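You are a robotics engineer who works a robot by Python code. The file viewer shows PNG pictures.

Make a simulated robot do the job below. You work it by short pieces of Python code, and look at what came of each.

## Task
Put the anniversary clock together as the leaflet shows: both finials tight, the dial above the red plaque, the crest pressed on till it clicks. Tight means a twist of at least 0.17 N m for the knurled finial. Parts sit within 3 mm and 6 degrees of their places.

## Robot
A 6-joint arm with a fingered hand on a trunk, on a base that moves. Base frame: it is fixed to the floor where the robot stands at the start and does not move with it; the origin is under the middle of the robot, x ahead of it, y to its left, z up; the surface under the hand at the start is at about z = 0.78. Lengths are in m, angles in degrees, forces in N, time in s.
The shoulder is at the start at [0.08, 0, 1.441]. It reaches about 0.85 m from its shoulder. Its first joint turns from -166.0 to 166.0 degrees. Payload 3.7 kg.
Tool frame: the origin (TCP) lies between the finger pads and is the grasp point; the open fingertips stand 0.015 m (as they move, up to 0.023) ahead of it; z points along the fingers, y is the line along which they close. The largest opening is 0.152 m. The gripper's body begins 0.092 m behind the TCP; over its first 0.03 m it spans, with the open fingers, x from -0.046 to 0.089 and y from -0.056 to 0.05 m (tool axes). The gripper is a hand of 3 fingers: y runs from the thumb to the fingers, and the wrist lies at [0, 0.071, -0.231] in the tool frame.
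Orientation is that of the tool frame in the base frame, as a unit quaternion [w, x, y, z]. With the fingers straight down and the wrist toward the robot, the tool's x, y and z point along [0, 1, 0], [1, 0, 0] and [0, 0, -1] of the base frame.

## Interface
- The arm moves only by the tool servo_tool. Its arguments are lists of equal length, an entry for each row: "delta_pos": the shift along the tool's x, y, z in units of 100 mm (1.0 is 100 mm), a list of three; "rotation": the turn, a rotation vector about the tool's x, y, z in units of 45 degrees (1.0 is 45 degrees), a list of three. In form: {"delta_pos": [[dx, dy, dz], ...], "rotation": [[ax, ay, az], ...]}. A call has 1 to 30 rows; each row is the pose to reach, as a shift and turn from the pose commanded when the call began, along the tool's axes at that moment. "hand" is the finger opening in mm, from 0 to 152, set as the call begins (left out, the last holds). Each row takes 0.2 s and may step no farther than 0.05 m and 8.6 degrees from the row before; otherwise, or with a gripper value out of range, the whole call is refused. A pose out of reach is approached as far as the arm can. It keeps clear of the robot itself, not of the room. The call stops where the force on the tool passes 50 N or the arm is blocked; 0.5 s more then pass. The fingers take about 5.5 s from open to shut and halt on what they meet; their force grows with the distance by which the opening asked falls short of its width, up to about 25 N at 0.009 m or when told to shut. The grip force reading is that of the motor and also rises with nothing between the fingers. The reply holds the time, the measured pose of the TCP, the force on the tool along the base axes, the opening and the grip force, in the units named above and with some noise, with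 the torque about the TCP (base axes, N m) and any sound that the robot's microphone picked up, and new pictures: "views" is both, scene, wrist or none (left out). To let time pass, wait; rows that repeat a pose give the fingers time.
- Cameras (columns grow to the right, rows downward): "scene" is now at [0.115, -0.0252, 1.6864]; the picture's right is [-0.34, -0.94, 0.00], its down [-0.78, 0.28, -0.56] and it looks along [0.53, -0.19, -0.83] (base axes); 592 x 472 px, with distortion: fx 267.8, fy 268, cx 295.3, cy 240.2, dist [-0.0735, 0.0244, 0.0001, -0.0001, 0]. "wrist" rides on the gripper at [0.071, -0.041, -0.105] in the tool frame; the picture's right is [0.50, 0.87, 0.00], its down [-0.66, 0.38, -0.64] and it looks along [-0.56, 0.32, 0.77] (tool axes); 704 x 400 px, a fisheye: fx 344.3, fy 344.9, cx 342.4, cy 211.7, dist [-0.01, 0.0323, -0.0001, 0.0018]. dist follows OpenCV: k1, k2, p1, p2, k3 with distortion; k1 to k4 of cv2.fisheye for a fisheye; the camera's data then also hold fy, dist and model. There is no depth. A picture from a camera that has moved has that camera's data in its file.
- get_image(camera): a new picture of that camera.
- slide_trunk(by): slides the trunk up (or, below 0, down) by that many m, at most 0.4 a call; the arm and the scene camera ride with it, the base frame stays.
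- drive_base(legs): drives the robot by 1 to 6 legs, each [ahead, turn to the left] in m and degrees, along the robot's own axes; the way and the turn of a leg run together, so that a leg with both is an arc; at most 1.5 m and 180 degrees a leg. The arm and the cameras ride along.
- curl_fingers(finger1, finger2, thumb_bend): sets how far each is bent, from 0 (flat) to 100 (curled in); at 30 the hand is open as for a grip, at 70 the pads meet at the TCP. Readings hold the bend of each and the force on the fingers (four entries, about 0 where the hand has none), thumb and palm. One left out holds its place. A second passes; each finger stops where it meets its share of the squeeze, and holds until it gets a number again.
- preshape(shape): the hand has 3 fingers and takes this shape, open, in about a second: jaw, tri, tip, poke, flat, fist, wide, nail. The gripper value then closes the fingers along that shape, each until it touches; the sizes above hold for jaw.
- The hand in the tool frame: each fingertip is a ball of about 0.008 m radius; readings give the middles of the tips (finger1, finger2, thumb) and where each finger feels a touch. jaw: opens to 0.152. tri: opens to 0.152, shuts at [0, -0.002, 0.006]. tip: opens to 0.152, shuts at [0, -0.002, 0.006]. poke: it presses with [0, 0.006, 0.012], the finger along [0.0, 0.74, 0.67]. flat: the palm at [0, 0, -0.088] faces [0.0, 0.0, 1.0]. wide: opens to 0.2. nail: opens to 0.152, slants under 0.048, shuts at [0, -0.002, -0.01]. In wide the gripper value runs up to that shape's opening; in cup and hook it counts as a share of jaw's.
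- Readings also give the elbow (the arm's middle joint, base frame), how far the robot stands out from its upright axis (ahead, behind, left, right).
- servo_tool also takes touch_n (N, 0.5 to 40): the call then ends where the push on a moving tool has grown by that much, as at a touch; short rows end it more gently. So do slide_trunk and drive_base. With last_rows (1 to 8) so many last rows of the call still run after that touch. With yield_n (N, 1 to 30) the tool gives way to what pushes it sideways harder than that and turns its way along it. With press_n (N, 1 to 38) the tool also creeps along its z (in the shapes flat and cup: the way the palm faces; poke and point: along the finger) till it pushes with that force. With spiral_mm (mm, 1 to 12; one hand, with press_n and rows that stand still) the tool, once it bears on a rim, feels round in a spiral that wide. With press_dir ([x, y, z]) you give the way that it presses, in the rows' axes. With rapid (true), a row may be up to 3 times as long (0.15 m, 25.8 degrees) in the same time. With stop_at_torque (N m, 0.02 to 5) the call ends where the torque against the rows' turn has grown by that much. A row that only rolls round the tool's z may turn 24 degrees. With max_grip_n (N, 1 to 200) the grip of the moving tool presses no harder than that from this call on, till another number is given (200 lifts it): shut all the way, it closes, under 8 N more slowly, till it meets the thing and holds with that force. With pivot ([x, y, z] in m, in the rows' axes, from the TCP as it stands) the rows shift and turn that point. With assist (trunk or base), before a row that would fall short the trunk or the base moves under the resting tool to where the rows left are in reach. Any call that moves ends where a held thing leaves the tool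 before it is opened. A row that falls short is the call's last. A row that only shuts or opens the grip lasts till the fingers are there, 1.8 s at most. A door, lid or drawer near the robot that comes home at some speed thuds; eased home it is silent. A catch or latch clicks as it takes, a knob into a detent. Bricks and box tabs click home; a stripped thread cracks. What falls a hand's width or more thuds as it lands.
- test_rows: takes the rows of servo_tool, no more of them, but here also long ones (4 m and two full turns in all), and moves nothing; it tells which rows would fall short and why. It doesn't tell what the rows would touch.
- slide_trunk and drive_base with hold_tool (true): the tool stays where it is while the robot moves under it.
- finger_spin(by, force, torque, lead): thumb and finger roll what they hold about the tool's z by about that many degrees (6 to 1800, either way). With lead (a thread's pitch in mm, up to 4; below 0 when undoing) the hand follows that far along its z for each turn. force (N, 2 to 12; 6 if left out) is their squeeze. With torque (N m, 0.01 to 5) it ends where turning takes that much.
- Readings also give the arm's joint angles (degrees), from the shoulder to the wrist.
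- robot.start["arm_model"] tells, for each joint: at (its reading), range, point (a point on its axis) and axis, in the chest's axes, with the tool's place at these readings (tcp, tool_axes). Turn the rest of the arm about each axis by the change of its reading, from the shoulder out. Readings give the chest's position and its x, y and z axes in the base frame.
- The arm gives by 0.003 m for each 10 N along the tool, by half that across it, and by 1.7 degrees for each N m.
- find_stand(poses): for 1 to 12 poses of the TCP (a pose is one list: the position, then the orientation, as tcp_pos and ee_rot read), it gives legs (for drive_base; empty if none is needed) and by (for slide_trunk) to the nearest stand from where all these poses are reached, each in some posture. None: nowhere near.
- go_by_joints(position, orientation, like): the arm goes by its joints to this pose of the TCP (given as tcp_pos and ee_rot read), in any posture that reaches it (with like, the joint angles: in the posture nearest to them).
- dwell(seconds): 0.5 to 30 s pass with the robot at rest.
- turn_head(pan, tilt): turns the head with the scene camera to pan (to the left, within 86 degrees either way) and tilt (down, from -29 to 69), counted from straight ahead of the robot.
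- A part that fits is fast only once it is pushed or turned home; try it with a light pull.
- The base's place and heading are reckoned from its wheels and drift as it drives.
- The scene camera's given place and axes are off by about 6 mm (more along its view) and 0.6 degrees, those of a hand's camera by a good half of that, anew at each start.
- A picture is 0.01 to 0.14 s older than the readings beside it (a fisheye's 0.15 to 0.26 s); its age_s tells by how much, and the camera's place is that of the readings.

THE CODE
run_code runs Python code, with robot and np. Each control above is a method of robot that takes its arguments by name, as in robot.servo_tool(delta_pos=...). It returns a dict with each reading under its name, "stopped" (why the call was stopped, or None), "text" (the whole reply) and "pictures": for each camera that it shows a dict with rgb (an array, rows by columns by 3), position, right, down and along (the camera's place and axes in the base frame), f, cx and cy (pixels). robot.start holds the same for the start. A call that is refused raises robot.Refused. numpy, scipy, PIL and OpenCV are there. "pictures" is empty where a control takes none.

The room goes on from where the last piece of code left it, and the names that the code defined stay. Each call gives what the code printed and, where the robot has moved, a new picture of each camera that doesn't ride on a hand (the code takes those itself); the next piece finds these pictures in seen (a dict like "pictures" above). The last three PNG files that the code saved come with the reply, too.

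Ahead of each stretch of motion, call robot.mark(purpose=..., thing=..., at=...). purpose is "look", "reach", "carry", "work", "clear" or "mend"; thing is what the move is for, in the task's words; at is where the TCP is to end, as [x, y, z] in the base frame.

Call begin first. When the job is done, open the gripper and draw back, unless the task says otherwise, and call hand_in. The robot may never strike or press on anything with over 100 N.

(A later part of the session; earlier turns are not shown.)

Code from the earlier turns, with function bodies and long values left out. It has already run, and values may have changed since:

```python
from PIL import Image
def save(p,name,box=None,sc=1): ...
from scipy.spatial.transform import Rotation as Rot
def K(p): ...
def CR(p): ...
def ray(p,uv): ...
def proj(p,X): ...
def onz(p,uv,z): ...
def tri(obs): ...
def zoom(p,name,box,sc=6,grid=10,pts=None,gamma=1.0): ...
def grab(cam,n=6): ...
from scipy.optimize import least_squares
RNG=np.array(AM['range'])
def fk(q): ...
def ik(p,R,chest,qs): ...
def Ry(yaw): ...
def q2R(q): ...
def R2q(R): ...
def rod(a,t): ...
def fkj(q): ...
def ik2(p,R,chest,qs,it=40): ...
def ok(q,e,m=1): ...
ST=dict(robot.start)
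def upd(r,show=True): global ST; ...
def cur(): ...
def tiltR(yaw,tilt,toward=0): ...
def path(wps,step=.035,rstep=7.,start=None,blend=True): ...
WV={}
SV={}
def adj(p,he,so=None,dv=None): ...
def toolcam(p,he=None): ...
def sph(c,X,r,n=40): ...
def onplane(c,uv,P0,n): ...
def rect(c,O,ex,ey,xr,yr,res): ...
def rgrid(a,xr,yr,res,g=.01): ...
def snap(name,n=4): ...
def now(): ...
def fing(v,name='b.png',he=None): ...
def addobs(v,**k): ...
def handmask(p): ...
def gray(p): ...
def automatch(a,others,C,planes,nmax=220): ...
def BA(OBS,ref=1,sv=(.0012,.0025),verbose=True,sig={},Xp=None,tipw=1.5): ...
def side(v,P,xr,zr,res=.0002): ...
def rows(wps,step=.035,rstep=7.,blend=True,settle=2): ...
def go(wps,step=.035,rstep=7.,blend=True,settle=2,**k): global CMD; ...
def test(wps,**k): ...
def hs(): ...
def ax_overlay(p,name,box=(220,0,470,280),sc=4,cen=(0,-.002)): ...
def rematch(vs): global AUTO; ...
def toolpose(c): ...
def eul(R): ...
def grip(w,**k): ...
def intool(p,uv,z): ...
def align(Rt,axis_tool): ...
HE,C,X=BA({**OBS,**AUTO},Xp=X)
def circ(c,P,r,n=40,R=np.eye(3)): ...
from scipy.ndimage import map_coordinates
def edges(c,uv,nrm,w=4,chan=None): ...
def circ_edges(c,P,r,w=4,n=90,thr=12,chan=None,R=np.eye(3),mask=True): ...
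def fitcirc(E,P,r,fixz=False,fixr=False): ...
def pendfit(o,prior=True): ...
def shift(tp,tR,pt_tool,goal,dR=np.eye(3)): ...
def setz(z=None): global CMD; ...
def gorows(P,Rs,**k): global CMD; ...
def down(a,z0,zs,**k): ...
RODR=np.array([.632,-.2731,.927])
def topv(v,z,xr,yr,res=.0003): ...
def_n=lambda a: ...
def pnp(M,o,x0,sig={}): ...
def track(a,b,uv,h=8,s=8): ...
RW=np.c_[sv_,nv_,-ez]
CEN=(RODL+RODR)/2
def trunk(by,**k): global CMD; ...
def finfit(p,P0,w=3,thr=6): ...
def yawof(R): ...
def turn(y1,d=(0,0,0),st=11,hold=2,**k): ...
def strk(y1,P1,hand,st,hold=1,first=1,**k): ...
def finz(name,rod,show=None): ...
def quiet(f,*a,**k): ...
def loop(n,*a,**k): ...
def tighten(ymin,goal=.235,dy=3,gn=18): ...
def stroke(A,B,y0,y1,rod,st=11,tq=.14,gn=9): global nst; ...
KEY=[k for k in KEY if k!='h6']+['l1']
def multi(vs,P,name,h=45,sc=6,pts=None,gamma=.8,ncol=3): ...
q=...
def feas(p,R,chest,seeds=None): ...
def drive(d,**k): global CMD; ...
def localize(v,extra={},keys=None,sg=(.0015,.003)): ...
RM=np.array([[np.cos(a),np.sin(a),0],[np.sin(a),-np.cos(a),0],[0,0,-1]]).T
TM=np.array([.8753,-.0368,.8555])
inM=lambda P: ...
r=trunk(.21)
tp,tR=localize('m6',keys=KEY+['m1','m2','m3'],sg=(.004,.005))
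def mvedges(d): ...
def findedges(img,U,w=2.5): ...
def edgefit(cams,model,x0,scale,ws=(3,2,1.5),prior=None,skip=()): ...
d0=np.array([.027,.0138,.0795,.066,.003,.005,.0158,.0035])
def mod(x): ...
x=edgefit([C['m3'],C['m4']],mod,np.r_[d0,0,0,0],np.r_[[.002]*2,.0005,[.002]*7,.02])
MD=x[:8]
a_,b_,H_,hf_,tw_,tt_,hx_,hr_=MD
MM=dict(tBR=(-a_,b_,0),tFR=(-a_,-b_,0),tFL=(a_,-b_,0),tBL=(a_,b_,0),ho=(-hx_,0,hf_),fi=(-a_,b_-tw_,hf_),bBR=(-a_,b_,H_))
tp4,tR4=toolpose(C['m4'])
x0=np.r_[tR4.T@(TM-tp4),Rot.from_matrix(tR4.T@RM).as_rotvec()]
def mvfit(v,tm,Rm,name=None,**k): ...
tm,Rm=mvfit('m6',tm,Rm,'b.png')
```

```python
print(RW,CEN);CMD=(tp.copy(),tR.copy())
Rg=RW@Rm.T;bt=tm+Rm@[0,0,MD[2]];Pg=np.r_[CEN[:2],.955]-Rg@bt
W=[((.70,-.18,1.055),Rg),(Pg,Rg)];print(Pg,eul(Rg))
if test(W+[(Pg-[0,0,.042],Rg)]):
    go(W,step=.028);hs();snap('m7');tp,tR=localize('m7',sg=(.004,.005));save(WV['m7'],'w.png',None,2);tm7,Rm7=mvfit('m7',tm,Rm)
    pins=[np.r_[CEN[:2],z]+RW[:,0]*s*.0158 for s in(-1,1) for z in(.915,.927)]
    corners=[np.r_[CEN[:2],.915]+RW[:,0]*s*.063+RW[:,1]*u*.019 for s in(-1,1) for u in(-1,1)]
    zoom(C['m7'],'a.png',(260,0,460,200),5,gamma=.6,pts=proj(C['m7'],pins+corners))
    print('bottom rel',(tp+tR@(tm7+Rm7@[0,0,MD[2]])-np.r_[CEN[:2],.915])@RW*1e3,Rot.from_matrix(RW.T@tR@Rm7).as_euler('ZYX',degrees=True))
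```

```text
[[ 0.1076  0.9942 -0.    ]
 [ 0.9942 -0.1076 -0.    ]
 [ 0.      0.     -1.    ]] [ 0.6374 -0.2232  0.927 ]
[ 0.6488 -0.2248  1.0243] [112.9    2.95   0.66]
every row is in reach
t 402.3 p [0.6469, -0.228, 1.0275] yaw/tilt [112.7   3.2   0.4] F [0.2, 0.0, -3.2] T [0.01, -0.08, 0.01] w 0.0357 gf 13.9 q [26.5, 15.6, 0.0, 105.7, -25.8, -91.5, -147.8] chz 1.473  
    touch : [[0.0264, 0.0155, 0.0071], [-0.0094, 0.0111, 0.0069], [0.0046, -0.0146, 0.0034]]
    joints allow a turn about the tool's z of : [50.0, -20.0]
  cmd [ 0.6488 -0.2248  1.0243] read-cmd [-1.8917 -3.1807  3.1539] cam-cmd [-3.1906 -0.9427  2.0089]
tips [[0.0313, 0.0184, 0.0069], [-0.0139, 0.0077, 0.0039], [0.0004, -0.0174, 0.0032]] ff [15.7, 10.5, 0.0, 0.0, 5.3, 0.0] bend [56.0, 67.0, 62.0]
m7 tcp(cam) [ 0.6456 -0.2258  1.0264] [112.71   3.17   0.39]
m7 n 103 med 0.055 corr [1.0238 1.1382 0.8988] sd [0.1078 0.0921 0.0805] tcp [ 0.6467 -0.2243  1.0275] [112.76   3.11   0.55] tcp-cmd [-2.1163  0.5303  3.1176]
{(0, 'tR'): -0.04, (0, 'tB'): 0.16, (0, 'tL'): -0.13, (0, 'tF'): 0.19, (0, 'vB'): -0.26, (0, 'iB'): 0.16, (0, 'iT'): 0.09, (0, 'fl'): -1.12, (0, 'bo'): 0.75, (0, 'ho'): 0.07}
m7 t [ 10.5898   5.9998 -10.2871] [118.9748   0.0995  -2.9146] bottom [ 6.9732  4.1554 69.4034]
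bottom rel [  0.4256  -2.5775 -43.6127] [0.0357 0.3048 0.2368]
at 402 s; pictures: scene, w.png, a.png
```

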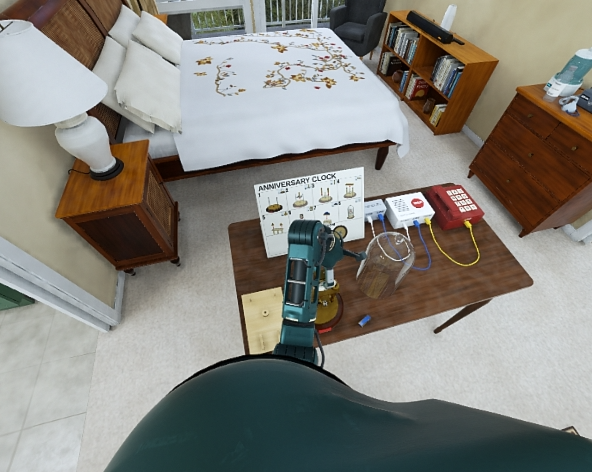

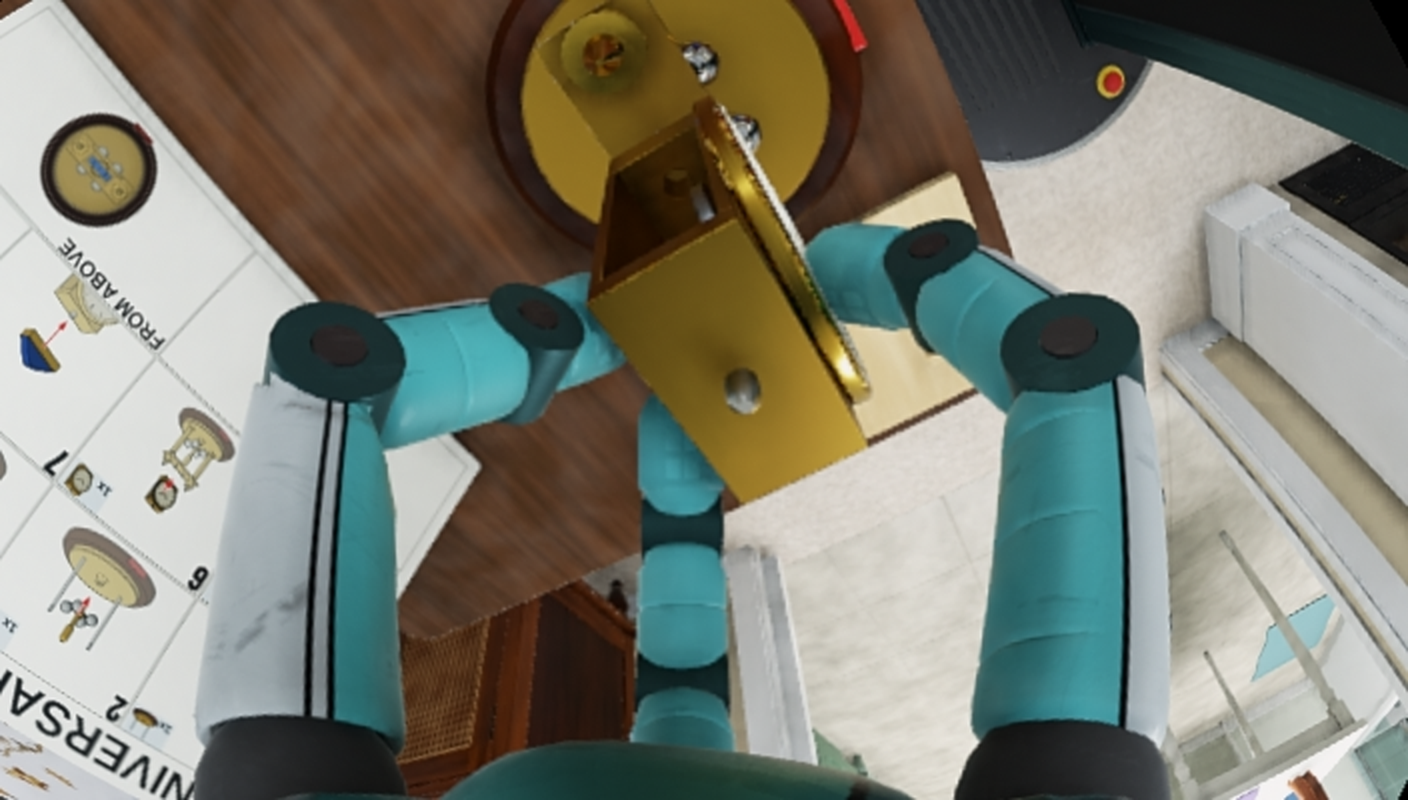

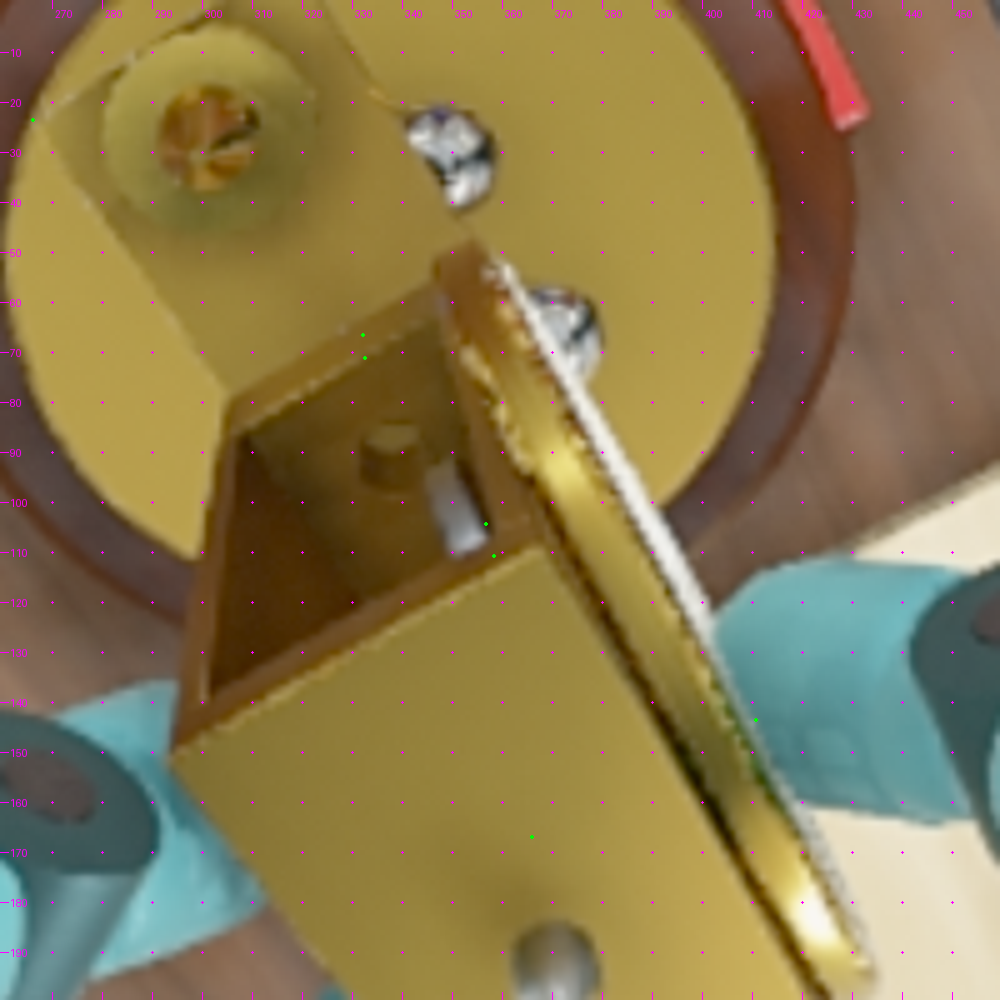

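```python
CMD=(tp.copy(),tR.copy());tm=(tm+tm7)/2;Rm=Rot.from_matrix([Rm,Rm7]).mean().as_matrix()
Rg=RW@Rm.T;bt=tm+Rm@[0,0,MD[2]];Pg=np.r_[CEN[:2],.9305]-Rg@bt
go([(Pg+[0,0,.012],Rg),(Pg,Rg)],step=.012);snap('m8');tp,tR=localize('m8',keys=KEY+['m7'],sg=(.004,.005));tm8,Rm8=mvfit('m8',tm,Rm,skip=('fl','bo'))
print('bottom rel',(tp+tR@(tm8+Rm8@[0,0,MD[2]])-np.r_[CEN[:2],.915])@RW*1e3,Rot.from_matrix(RW.T@tR@Rm8).as_euler('ZYX',degrees=True))
th=np.linspace(0,2*np.pi,24,endpoint=False);ring=lambda c,r:np.array(c)+r*np.c_[np.cos(th),np.sin(th),0*th]
ed=[np.r_[CEN[:2],.915]+RW[:,0]*s+RW[:,1]*u*.019 for s in np.arange(-.063,0,.005) for u in(-1,1)]
zoom(C['m8'],'a.png',(260,0,400,125),8,gamma=.6,pts=proj(C['m8'],np.vstack([pins,ed,ring(np.r_[RODR[:2],.9285],.0124),[np.r_[RODR[:2],.948]]])))
```

```text
t 403.6 p [0.6492, -0.2269, 0.9999] yaw/tilt [112.7   3.1   0.3] F [0.6, 0.1, -3.1] T [0.0, -0.07, 0.01] w 0.0357 gf 14.2 q [26.4, 14.3, 0.0, 101.3, -25.9, -86.4, -145.2] chz 1.4719  
    touch : [[0.0264, 0.0148, 0.0068], [-0.0088, 0.0109, 0.0068], [0.0054, -0.0146, 0.0032]]
    joints allow a turn about the tool's z of : [60.0, -20.0]
  cmd [ 0.6489 -0.2247  0.9996] read-cmd [ 0.3295 -2.1976  0.2757] cam-cmd [-0.7529 -2.7857 -0.8373]
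m8 tcp(cam) [ 0.6481 -0.2275  0.9988] [112.6    3.17   0.43]
m8 n 151 med 0.059 corr [0.4785 1.299  0.6374] sd [0.0716 0.0603 0.0629] tcp [ 0.6484 -0.2259  0.9995] [112.73   3.21   0.52] tcp-cmd [-0.4806 -1.2055 -0.118 ]
{(0, 'tR'): 0.05, (0, 'tB'): 0.05, (0, 'tL'): -0.06, (0, 'tF'): 0.0, (0, 'vB'): -0.18, (0, 'iB'): 0.13, (0, 'iT'): 0.1, (0, 'ho'): -0.2}
m8 t [10.3762  6.0935 -9.7863] [118.998    0.0383  -3.0041] bottom [ 6.6927  4.1129 69.8979]
bottom rel [ -0.9375  -0.5714 -15.1658] [0.0863 0.2053 0.2392]
at 404 s; pictures: scene, a.png
```

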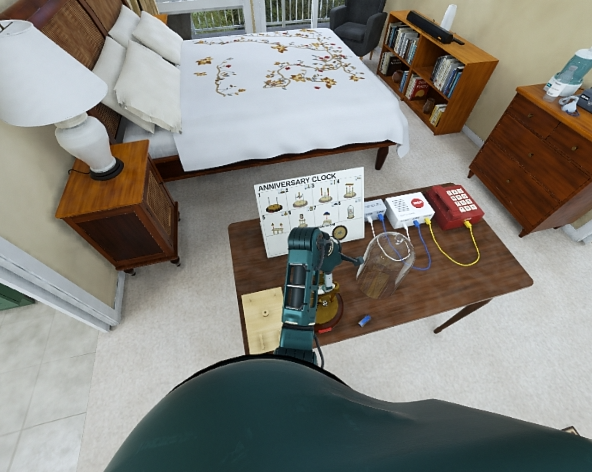

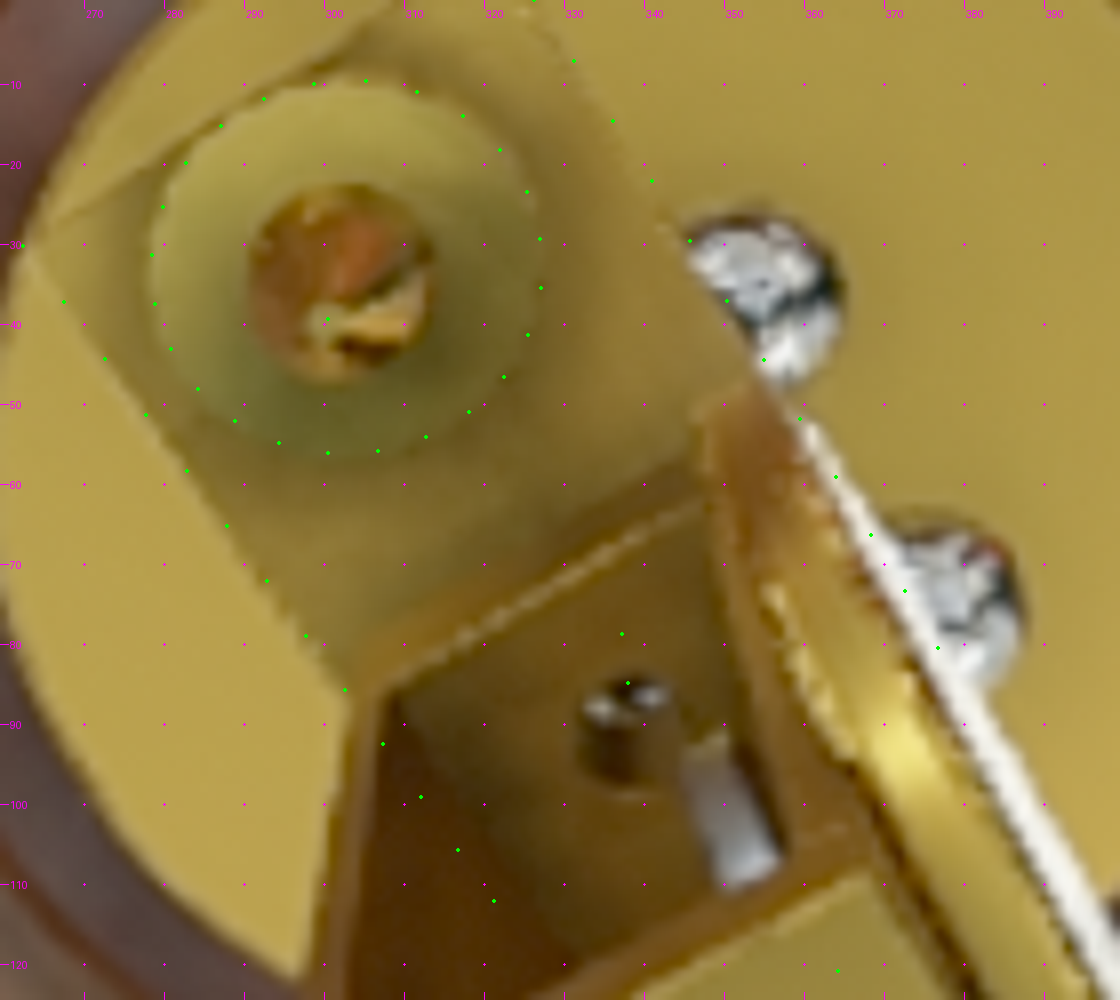

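```python
CMD=(tp.copy(),tR.copy());tm,Rm=tm8,Rm8
Rg=tR.copy();bt=tm+Rm@[0,0,MD[2]];Pg=np.r_[CEN[:2],.93]-Rg@bt
r=down((Pg,Rg),.93,[.9295,.9285,.927,.9255,.924,.922,.920,.918,.9165,.9155,.9148,.9141,.9134,.9127],touch_n=4);hs()
snap('m9');tp,tR=localize('m9',keys=KEY+['m7','m8'],sg=(.004,.005));tm9,Rm9=mvfit('m9',tm,Rm,skip=('fl','bo'))
print('bottom rel',(tp+tR@(tm9+Rm9@[0,0,MD[2]])-np.r_[CEN[:2],.915])@RW*1e3,Rot.from_matrix(RW.T@tR@Rm9).as_euler('ZYX',degrees=True))
zoom(C['m9'],'a.png',(260,0,400,125),8,gamma=.6,pts=proj(C['m9'],np.vstack([pins,ed])))
```

```text
t 407.0 p [0.65, -0.2267, 0.9844] yaw/tilt [112.7   3.1   0.3] F [0.4, -0.1, -3.6] T [-0.01, -0.04, -0.02] w 0.0356 gf 14.1 q [26.1, 13.8, 0.0, 98.7, -26.2, -83.7, -143.6] chz 1.4718 STOP stopped in row 14: the force on the tool changed by as much as was asked; the commanded pose now lies on the row's line, as far along as the tool got
    touch : [[0.0262, 0.015, 0.0067], [-0.0085, 0.011, 0.0072], [0.0048, -0.014, 0.0033]]
    joints allow a turn about the tool's z of : [60.0, -20.0]
    stopped in row 14 : the force on the tool changed by as much as was asked; the commanded pose now lies on the row's line, as far along as the tool got
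cmd z 0.9840525024438156
tips [[0.0313, 0.0184, 0.0069], [-0.0139, 0.0077, 0.0039], [-0.0002, -0.0171, 0.0021]] ff [15.9, 10.6, 0.0, 0.0, 5.4, 0.1] bend [55.0, 67.0, 62.0]
m9 tcp(cam) [ 0.6501 -0.2255  0.9843] [112.66   3.28   0.34]
m9 n 140 med 0.062 corr [-0.3106 -0.0906 -1.0005] sd [0.0668 0.0436 0.0522] tcp [ 0.65   -0.2252  0.9836] [112.73   3.15   0.53] tcp-cmd [ 0.943  -0.1228 -0.4395]
{(0, 'tR'): 0.06, (0, 'tB'): -0.07, (0, 'tL'): -0.04, (0, 'tF'): -0.03, (0, 'vB'): -0.39, (0, 'iB'): -0.04, (0, 'iT'): 0.17, (0, 'ho'): 0.03}
m9 t [ 10.6011   6.314  -10.207 ] [119.0336  -0.0988  -3.043 ] bottom [ 6.9643  4.1381 69.4742]
bottom rel [-0.108   0.7905  0.302 ] [0.1089 0.0866 0.1463]
at 407 s; pictures: scene, a.png
```

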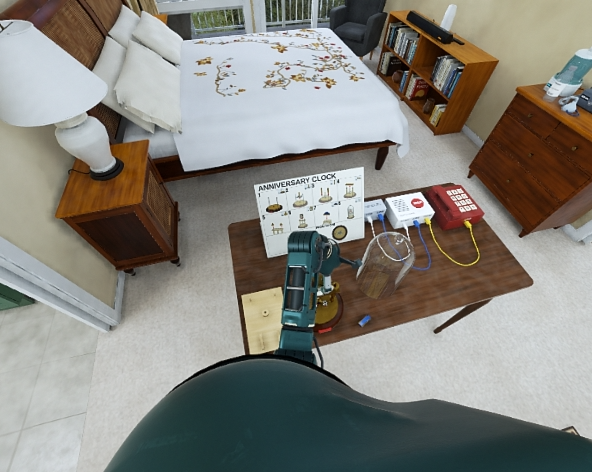

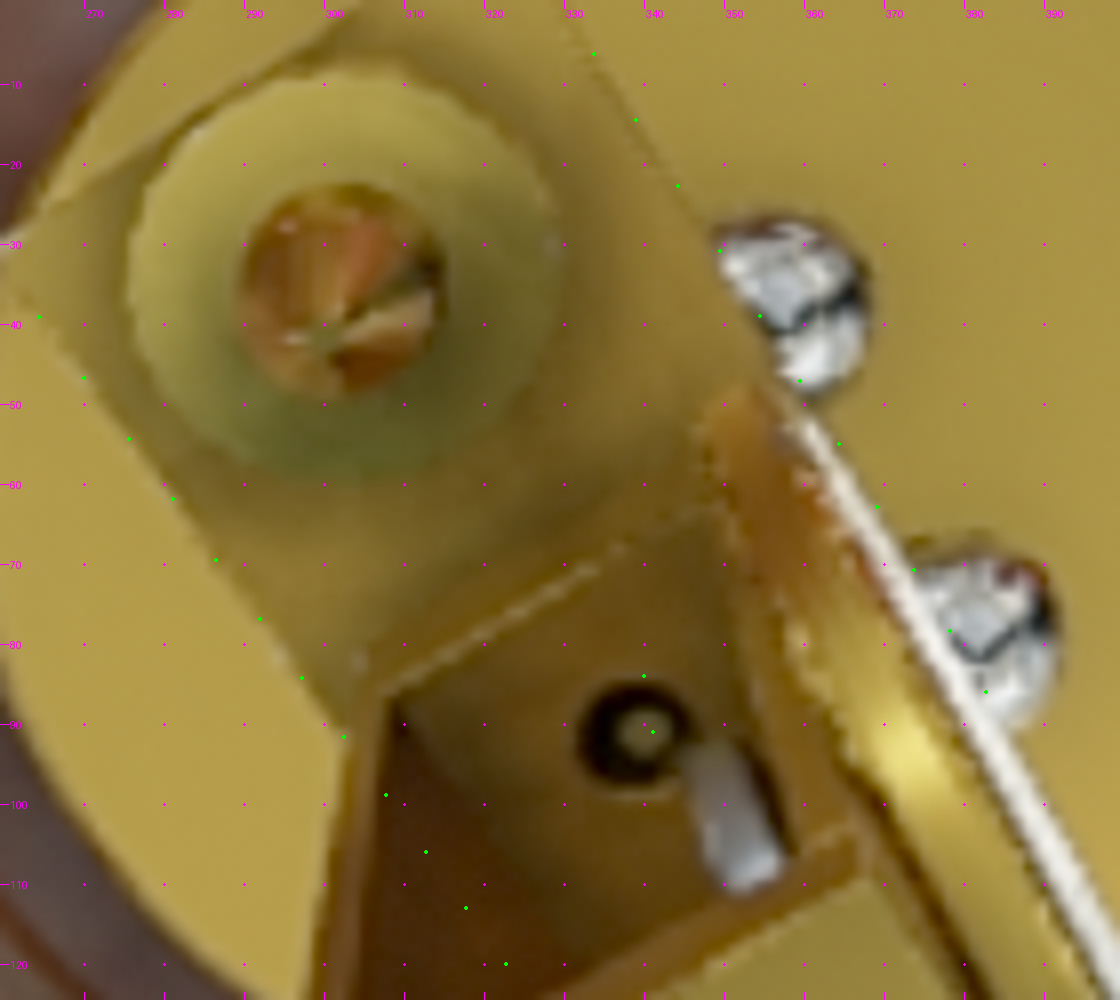

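```python
Pc=np.array([.525,-.357,.785])
vis=[(v,proj(C[v],Pc).round(),round(np.linalg.norm(C[v]['position']-Pc),2)) for v in C if 5<proj(C[v],Pc)[0]<700 and 5<proj(C[v],Pc)[1]<395];print(vis)
for k in('m1','m2','m3'): C['S'+k]=SV[k]
multi(['w0','f9','f10','Sm1','Sm2','Sm3'],Pc,'a.png',h=30,sc=8)
zoom(C['m7'],'b.png',(0,50,100,200),7,gamma=1)
```

```text
[('w0', array([414.,  29.]), np.float64(0.43)), ('f9', array([178.,   8.]), np.float64(0.29)), ('f10', array([178.,   8.]), np.float64(0.29)), ('f12', array([174.,  15.]), np.float64(0.29)), ('s21', array([90., 35.]), np.float64(0.33)), ('s22', array([90., 38.]), np.float64(0.33)), ('s23', array([90., 35.]), np.float64(0.33)), ('s24', array([88., 36.]), np.float64(0.33)), ('s25', array([89., 37.]), np.float64(0.33)), ('s26', array([88., 36.]), np.float64(0.33)), ('s27', array([88., 35.]), np.float64(0.33)), ('s28', array([87., 37.]), np.float64(0.33)), ('s29', array([88., 38.]), np.float64(0.33)), ('s30', array([89., 37.]), np.float64(0.33)), ('s31', array([89., 36.]), np.float64(0.33)), ('s32', array([88., 37.]), np.float64(0.33)), ('s33', array([89., 38.]), np.float64(0.33)), ('s34', array([90., 37.]), np.float64(0.33))]
at 407 s; pictures: a.png, b.png
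```

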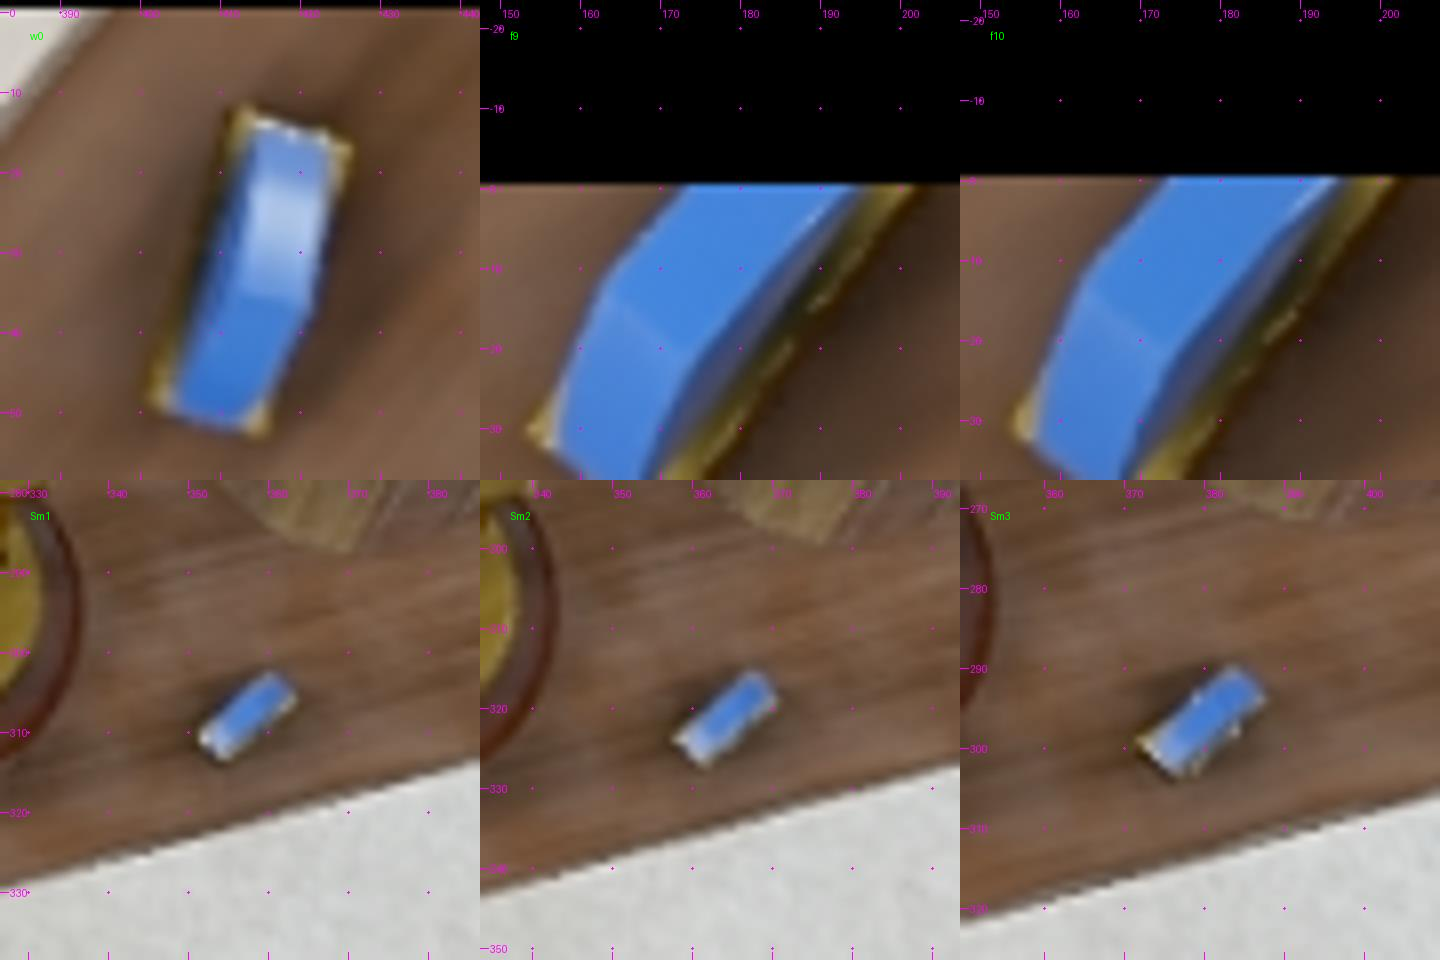

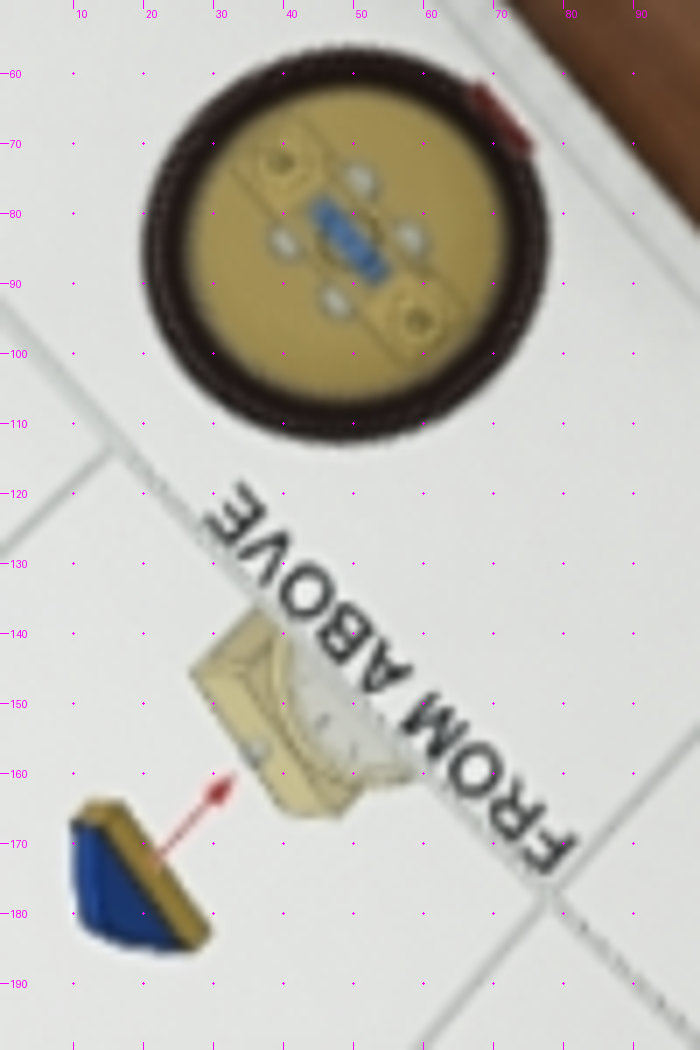

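```python
multi(['w0','f12','s22','s33'],Pc+[.005,-.005,0],'a.png',h=32,sc=9,ncol=2,gamma=.7)
```

```text
at 407 s; pictures: a.png
```

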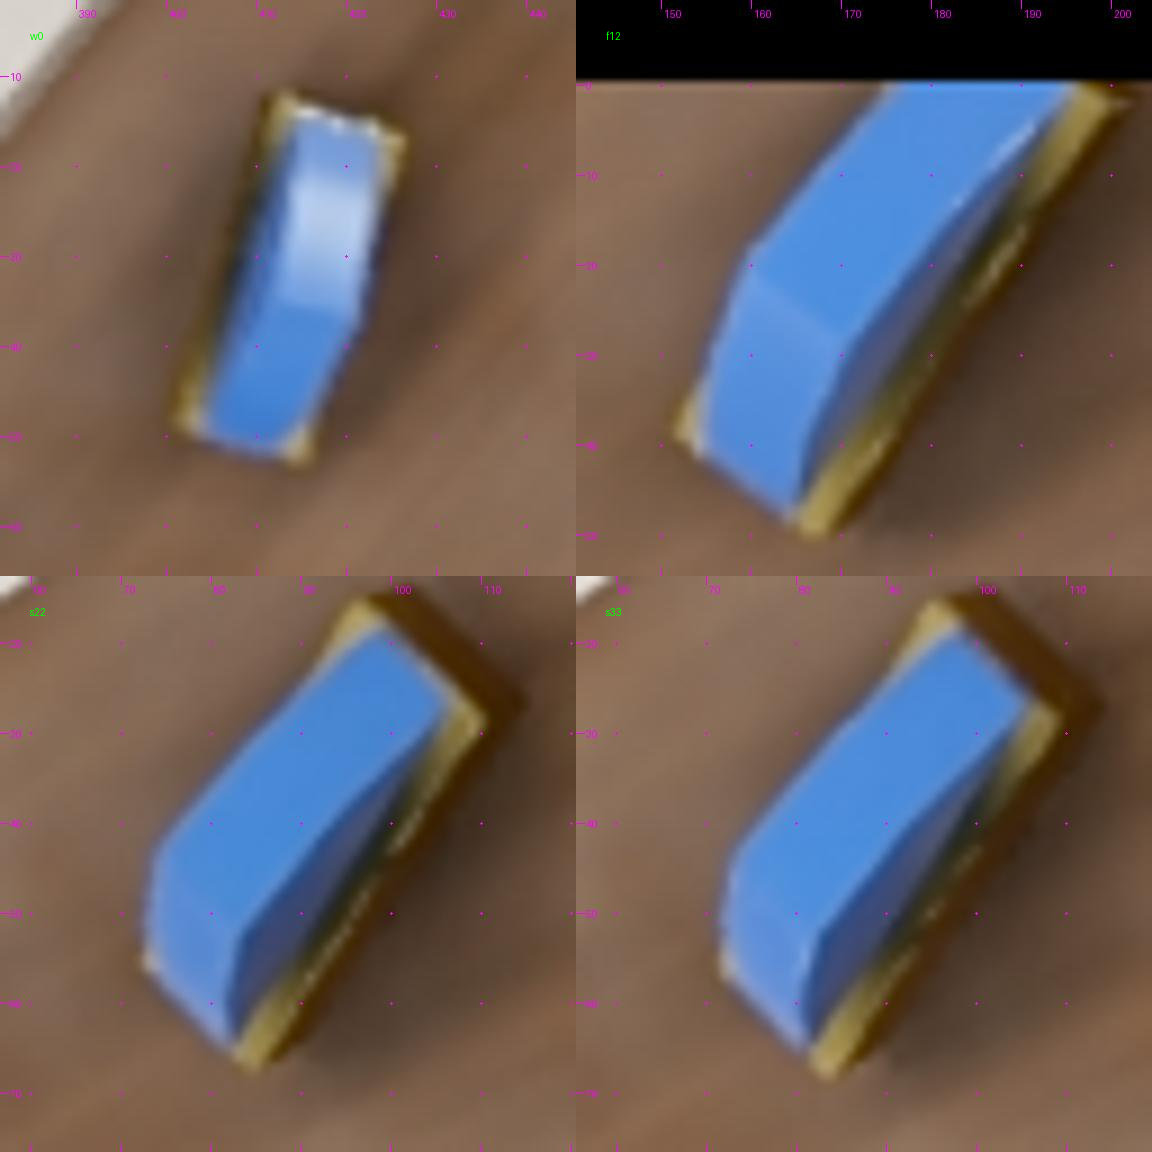

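```python
ob={'w0':[(412.3,11.3),(426.8,16.5),(415.5,53.5),(401,48.8),(412.5,34.5),(421.5,37)],'s22':[(96.5,14.8),(110.7,28.7),(84.8,67.8),(72,55.5),(73.8,43),(83,52)],'f12':[None,(201.5,1.5),(167.5,50.5),(151,38.5),(159.5,19.5),(170,27)]}
KP=[]
for i in range(6):
    P,e=tri([(C[v],ob[v][i]) for v in ob if ob[v][i]]);KP.append(P);print(P,e)
KP=np.array(KP);KC=KP[:4].mean(0);ax=(KP[2]+KP[3]-KP[0]-KP[1])/2;print(KC,np.linalg.norm(ax),np.degrees(np.arctan2(ax[1],ax[0])),np.linalg.norm(KP[1]+KP[2]-KP[0]-KP[3])/2,np.linalg.norm(KP[4]-KP[5]))
chest=np.array(ST['chest position']);qn=np.array(ST['joint angles'],float);print(chest)
ys=np.arange(-30,181,10);print(ys)
for cz in(1.47,1.42,1.37,1.32,1.27,1.22):
    ch_=(chest[0],chest[1],cz)
    print(cz,'pick',[int(y) for y in ys if feas((KC[0],KC[1],.80),Ry(y),ch_) is not None],'place',[int(y) for y in ys if all(feas((CEN[0],CEN[1],z),Ry(y),ch_) is not None for z in(1.015,1.05))])
```

```text
[ 0.5119 -0.3395  0.7841] [array([0.3, 0.5]), array([ 0.1, -0.9])]
[ 0.5296 -0.3342  0.7831] [array([ 0.1, -0.2]), array([ 0.4, -0.3]), array([-0.7,  0.5])]
[ 0.5441 -0.3808  0.784 ] [array([-0.2, -0.5]), array([-0.1,  0.3]), array([0. , 0.5])]
[ 0.5268 -0.3864  0.7836] [array([0.2, 0.4]), array([-0. , -0.6]), array([ 0.1, -0.1])]
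[ 0.5228 -0.3617  0.8009] [array([-0.1, -0.4]), array([0.1, 0.1]), array([-0.3,  0.5])]
[ 0.5333 -0.3582  0.8008] [array([-0.2, -0.5]), array([-0.4, -0.4]), array([0.4, 1.2])]
[ 0.5281 -0.3602  0.7837] 0.04905221926834588 -72.55567338603821 0.018365737521683762 0.011049619888258434
[0.2245 0.0008 1.4718]
[-30 -20 -10   0  10  20  30  40  50  60  70  80  90 100 110 120 130 140 150 160 170 180]
1.47 pick [50, 60, 70, 80, 90, 100, 110, 130, 140, 150, 160, 170, 180] place [70, 80, 90, 100, 110, 120, 130, 160, 170, 180]
1.42 pick [10, 20, 30, 40, 50, 60, 70, 80, 90, 100, 110, 130, 140, 150, 160, 170, 180] place [90, 100, 110, 120, 130, 160, 170, 180]
1.37 pick [-30, -20, -10, 0, 10, 20, 30, 40, 50, 60, 70, 80, 90, 100, 110, 130, 140, 150, 160, 170, 180] place [110, 120, 130, 170, 180]
1.32 pick [10, 20, 30, 40, 50, 60, 70, 80, 90, 100, 110, 130, 140, 150, 160, 170, 180] place []
1.27 pick [30, 40, 50, 60, 70, 80, 90, 100, 110, 140, 150, 160, 170, 180] place []
1.22 pick [40, 50, 60, 70, 80, 90, 100, 110, 140, 150, 160, 170, 180] place []
at 407 s; pictures: none, as the robot has not moved
```

```python
print(RNG)
for bx in(.2245,.2,.18,.16,.14,.12,.10,.08):
    ch_=(bx,0,1.477)
    print(bx,[None if (q:=feas((CEN[0]-.005,CEN[1],z),Ry(53.8),ch_)) is None else q.round().astype(int).tolist() for z in(1.005,1.02,1.04,1.06)])
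    print('     pick',[(cz,None if (q:=feas((KC[0],KC[1],.795),Ry(77.4),(bx,0,cz))) is None else q.round().astype(int).tolist()) for cz in(1.477,1.44,1.40)])
print(feas((KC[0],KC[1],.795),Ry(137.4),(.2245,0,1.47)),feas((KC[0],KC[1],.795),Ry(137.4),(.1,0,1.35)))
```

```text
[[-164.  164.]
 [ -66.  124.]
 [   0.    0.]
 [   2.  147.]
 [-164.  164.]
 [-115.   55.]
 [-172.  172.]]
0.2245 [None, None, None, None]
     pick [(1.477, [50, 23, 0, 39, -46, -46, -99]), (1.44, [50, 18, 0, 57, -39, -55, -110]), (1.4, [50, 15, 0, 70, -35, -64, -117])]
0.2 [[22, 25, 0, 83, -43, -113, -92], None, None, None]
     pick [(1.477, [47, 30, 0, 27, -51, -44, -91]), (1.44, [47, 22, 0, 51, -41, -55, -106]), (1.4, [47, 19, 0, 65, -37, -64, -114])]
0.18 [[21, 29, 0, 77, -42, -112, -90], None, None, None]
     pick [(1.477, None), (1.44, [45, 26, 0, 44, -42, -54, -102]), (1.4, [45, 22, 0, 60, -38, -64, -111])]
0.16 [[20, 32, 0, 71, -42, -110, -87], [20, 33, 0, 74, -42, -113, -89], None, None]
     pick [(1.477, None), (1.44, [43, 30, 0, 36, -45, -53, -97]), (1.4, [43, 25, 0, 55, -39, -63, -108])]
0.14 [[20, 36, 0, 64, -41, -109, -84], [20, 36, 0, 67, -41, -111, -86], [20, 37, 0, 70, -43, -114, -89], None]
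     pick [(1.477, None), (1.44, [41, 40, 0, 16, -51, -47, -86]), (1.4, [41, 29, 0, 48, -40, -62, -104])]
0.12 [[19, 40, 0, 56, -40, -106, -81], [19, 40, 0, 59, -40, -108, -83], [19, 41, 0, 63, -41, -112, -86], None]
     pick [(1.477, None), (1.44, None), (1.4, [40, 34, 0, 39, -42, -60, -100])]
0.1 [[18, 46, 0, 45, -39, -102, -77], [18, 45, 0, 49, -39, -105, -79], [18, 45, 0, 54, -40, -109, -82], [18, 46, 0, 57, -41, -112, -85]]
     pick [(1.477, None), (1.44, None), (1.4, [38, 41, 0, 24, -45, -56, -92])]
0.08 [[18, 54, 0, 29, -38, -96, -71], [18, 52, 0, 36, -38, -100, -74], [18, 51, 0, 42, -39, -104, -78], [18, 51, 0, 47, -40, -108, -81]]
     pick [(1.477, None), (1.44, None), (1.4, None)]
[ 60.0458  16.1917   0.      52.6448  20.6    -32.1228 148.5442] None
at 407 s; pictures: none, as the robot has not moved
```

```python
def lean(yaw,az,deg):
    a=np.radians(az);return Rot.from_rotvec(np.array([np.sin(a),-np.cos(a),0])*np.radians(deg)).as_matrix()@Ry(yaw)
print(lean(53.8,-6.2,10)[:,2])
ch_=(.2245,0,1.472)
for t_ in(6,8,10,12,14):
    print(t_,[None if (q:=feas((CEN[0]+.004,CEN[1],z),lean(53.8,-6.2,t_),ch_)) is None else int(q[5]) for z in(1.005,1.02,1.03,1.04,1.05,1.06)],feas((KC[0]+.004,KC[1],.795),lean(77.4,17.4,t_),ch_))
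Pd=np.array([.644,-.476,1.06])
vis=[(v,proj(C[v],Pd).round(),round(np.linalg.norm(C[v]['position']-Pd),2)) for v in C if 5<proj(C[v],Pd)[0]<700 and 5<proj(C[v],Pd)[1]<395];print(vis)
Image.fromarray(np.vstack([np.hstack([C[a]['rgb'],C[b]['rgb']]) for a,b in[('w0','l0'),('s22','f12')]]).astype(np.uint8)).save('a.png')
zoom(SV['m3'],'b.png',(355,170,460,285),9)
```

```text
[ 0.1726 -0.0188 -0.9848]
6 [-112, None, None, None, None, None] [  52.5839   19.9467    0.       46.627   -37.1512  -44.1852 -106.2402]
8 [-111, -113, None, None, None, None] [  53.7588   19.2005    0.       47.9358  -34.3922  -43.0395 -108.2904]
10 [-110, -112, None, None, None, None] [  54.9513   18.555     0.       48.994   -31.5478  -41.8657 -110.3895]
12 [-109, -111, -113, None, None, None] [  56.159    18.0027    0.       49.8199  -28.6009  -40.6735 -112.5641]
14 [-108, -110, -112, -113, None, None] [  57.3798   17.5387    0.       50.4263  -25.535   -39.4721 -114.8387]
[('l0', array([ 94., 252.]), np.float64(0.34)), ('w0', array([495., 313.]), np.float64(0.3)), ('Sm1', array([391., 230.]), np.float64(0.88)), ('Sm2', array([401., 243.]), np.float64(0.86)), ('Sm3', array([428., 191.]), np.float64(0.71))]
at 407 s; pictures: a.png, b.png
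```

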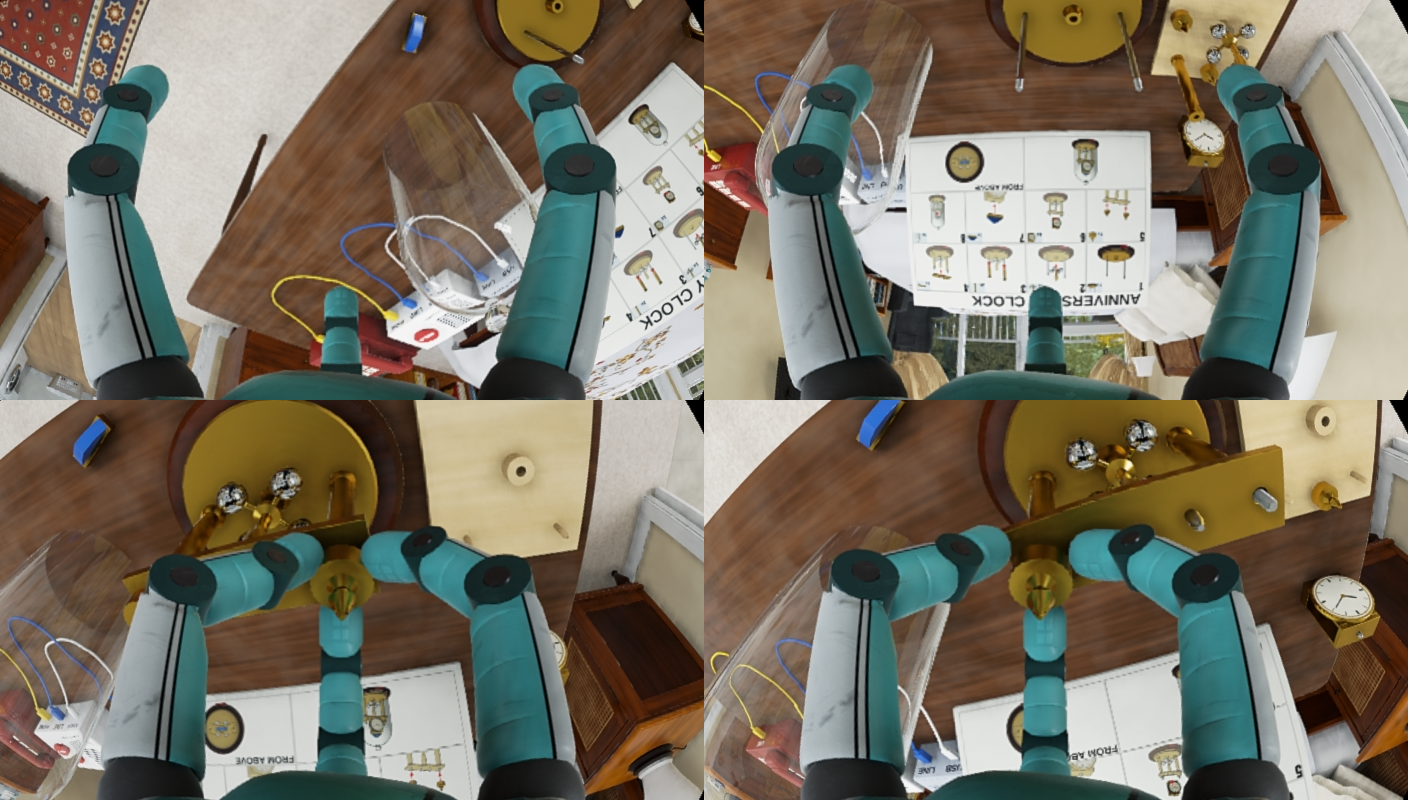

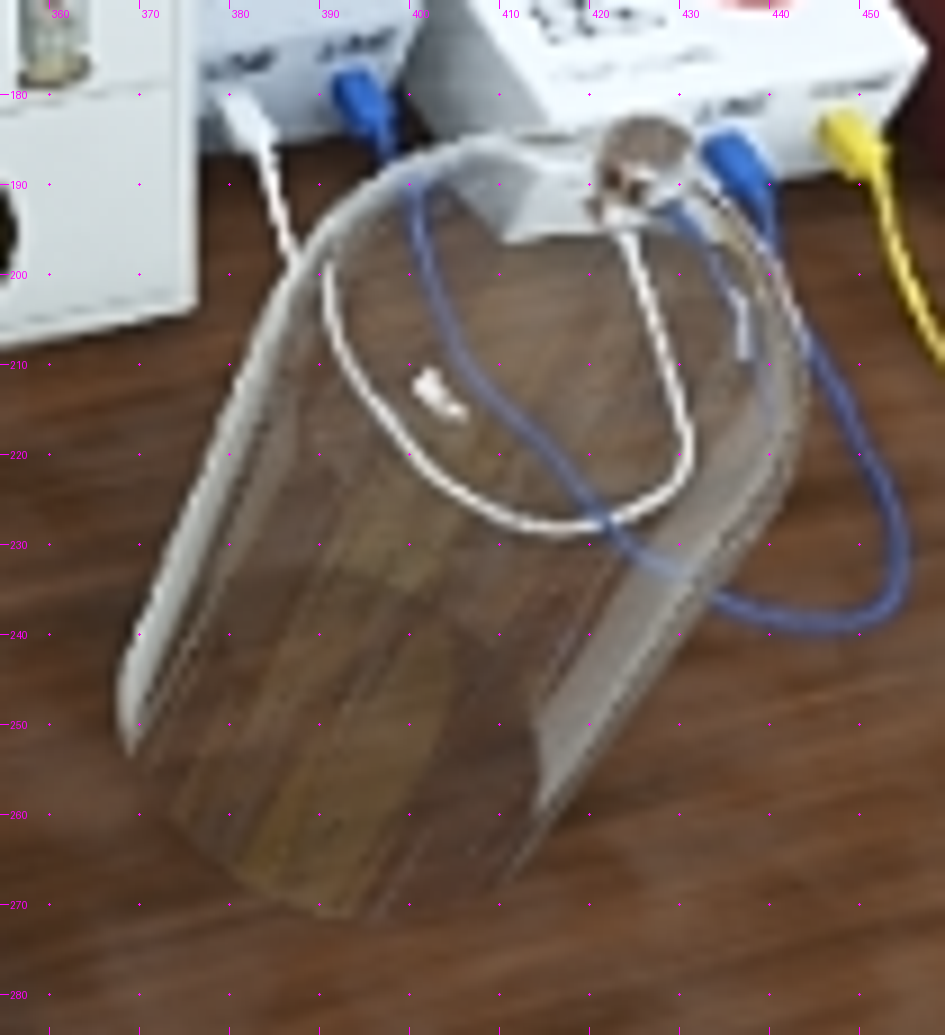

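```python
CMD=(tp.copy(),tR.copy())
robot.mark(purpose='clear',thing='movement',at=[.648,-.226,1.04])
r=gorows([CMD[0]-[0,0,.0009]]*5,CMD[1],hand=68);hs()
snap('m10');tp,tR=localize('m10',keys=KEY+['m7','m8','m9'],sg=(.004,.005));tm9,Rm9=mvfit('m10',tm9,Rm9,'b.png',ws=(4,3,2,1.5),skip=('fl','bo'))
print('bottom rel',(tp+tR@(tm9+Rm9@[0,0,MD[2]])-np.r_[CEN[:2],.915])@RW*1e3,Rot.from_matrix(RW.T@tR@Rm9).as_euler('ZYX',degrees=True),'top',tp+tR@tm9)
```

```text
t 408.7 p [0.652, -0.2265, 0.983] yaw/tilt [112.7   3.1   0.3] F [-1.3, -0.6, 0.0] T [-0.02, 0.0, 0.02] w 0.0682 gf 0.0 q [26.1, 13.7, 0.0, 98.4, -26.2, -83.5, -143.5] chz 1.4719  
    mean force : [-0.13, 0.17, -0.32]
    joints allow a turn about the tool's z of : [60.0, -20.0]
tips [[0.0371, 0.0215, 0.0057], [-0.0371, 0.0209, 0.0056], [0.0, -0.0416, 0.0056]] ff [0.0, 0.1, 0.1, 0.0, 0.0, 0.0] bend [52.0, 52.0, 52.0]
m10 tcp(cam) [ 0.6498 -0.2258  0.9831] [112.58   3.13   0.38]
m10 n 157 med 0.063 corr [ 0.5534  0.3682 -0.6379] sd [0.0223 0.0284 0.0481] tcp [ 0.6501 -0.2251  0.9825] [112.74   3.17   0.48] tcp-cmd [ 0.1216  0.0627 -0.196 ]
{(0, 'tR'): 0.0, (0, 'tB'): -0.06, (0, 'tL'): -0.07, (0, 'tF'): 0.06, (0, 'vB'): -0.23, (0, 'iB'): -0.16, (0, 'iT'): 0.08, (0, 'ho'): 0.24}
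m10 t [ 10.7886   6.473  -11.5003] [118.7137  -0.0392  -3.098 ] bottom [ 7.0327  4.3533 68.1769]
bottom rel [0.0526 0.8017 0.0916] [-0.2188  0.1102  0.1   ] top [ 0.6383 -0.2234  0.9947]
at 409 s; pictures: scene, b.png
```

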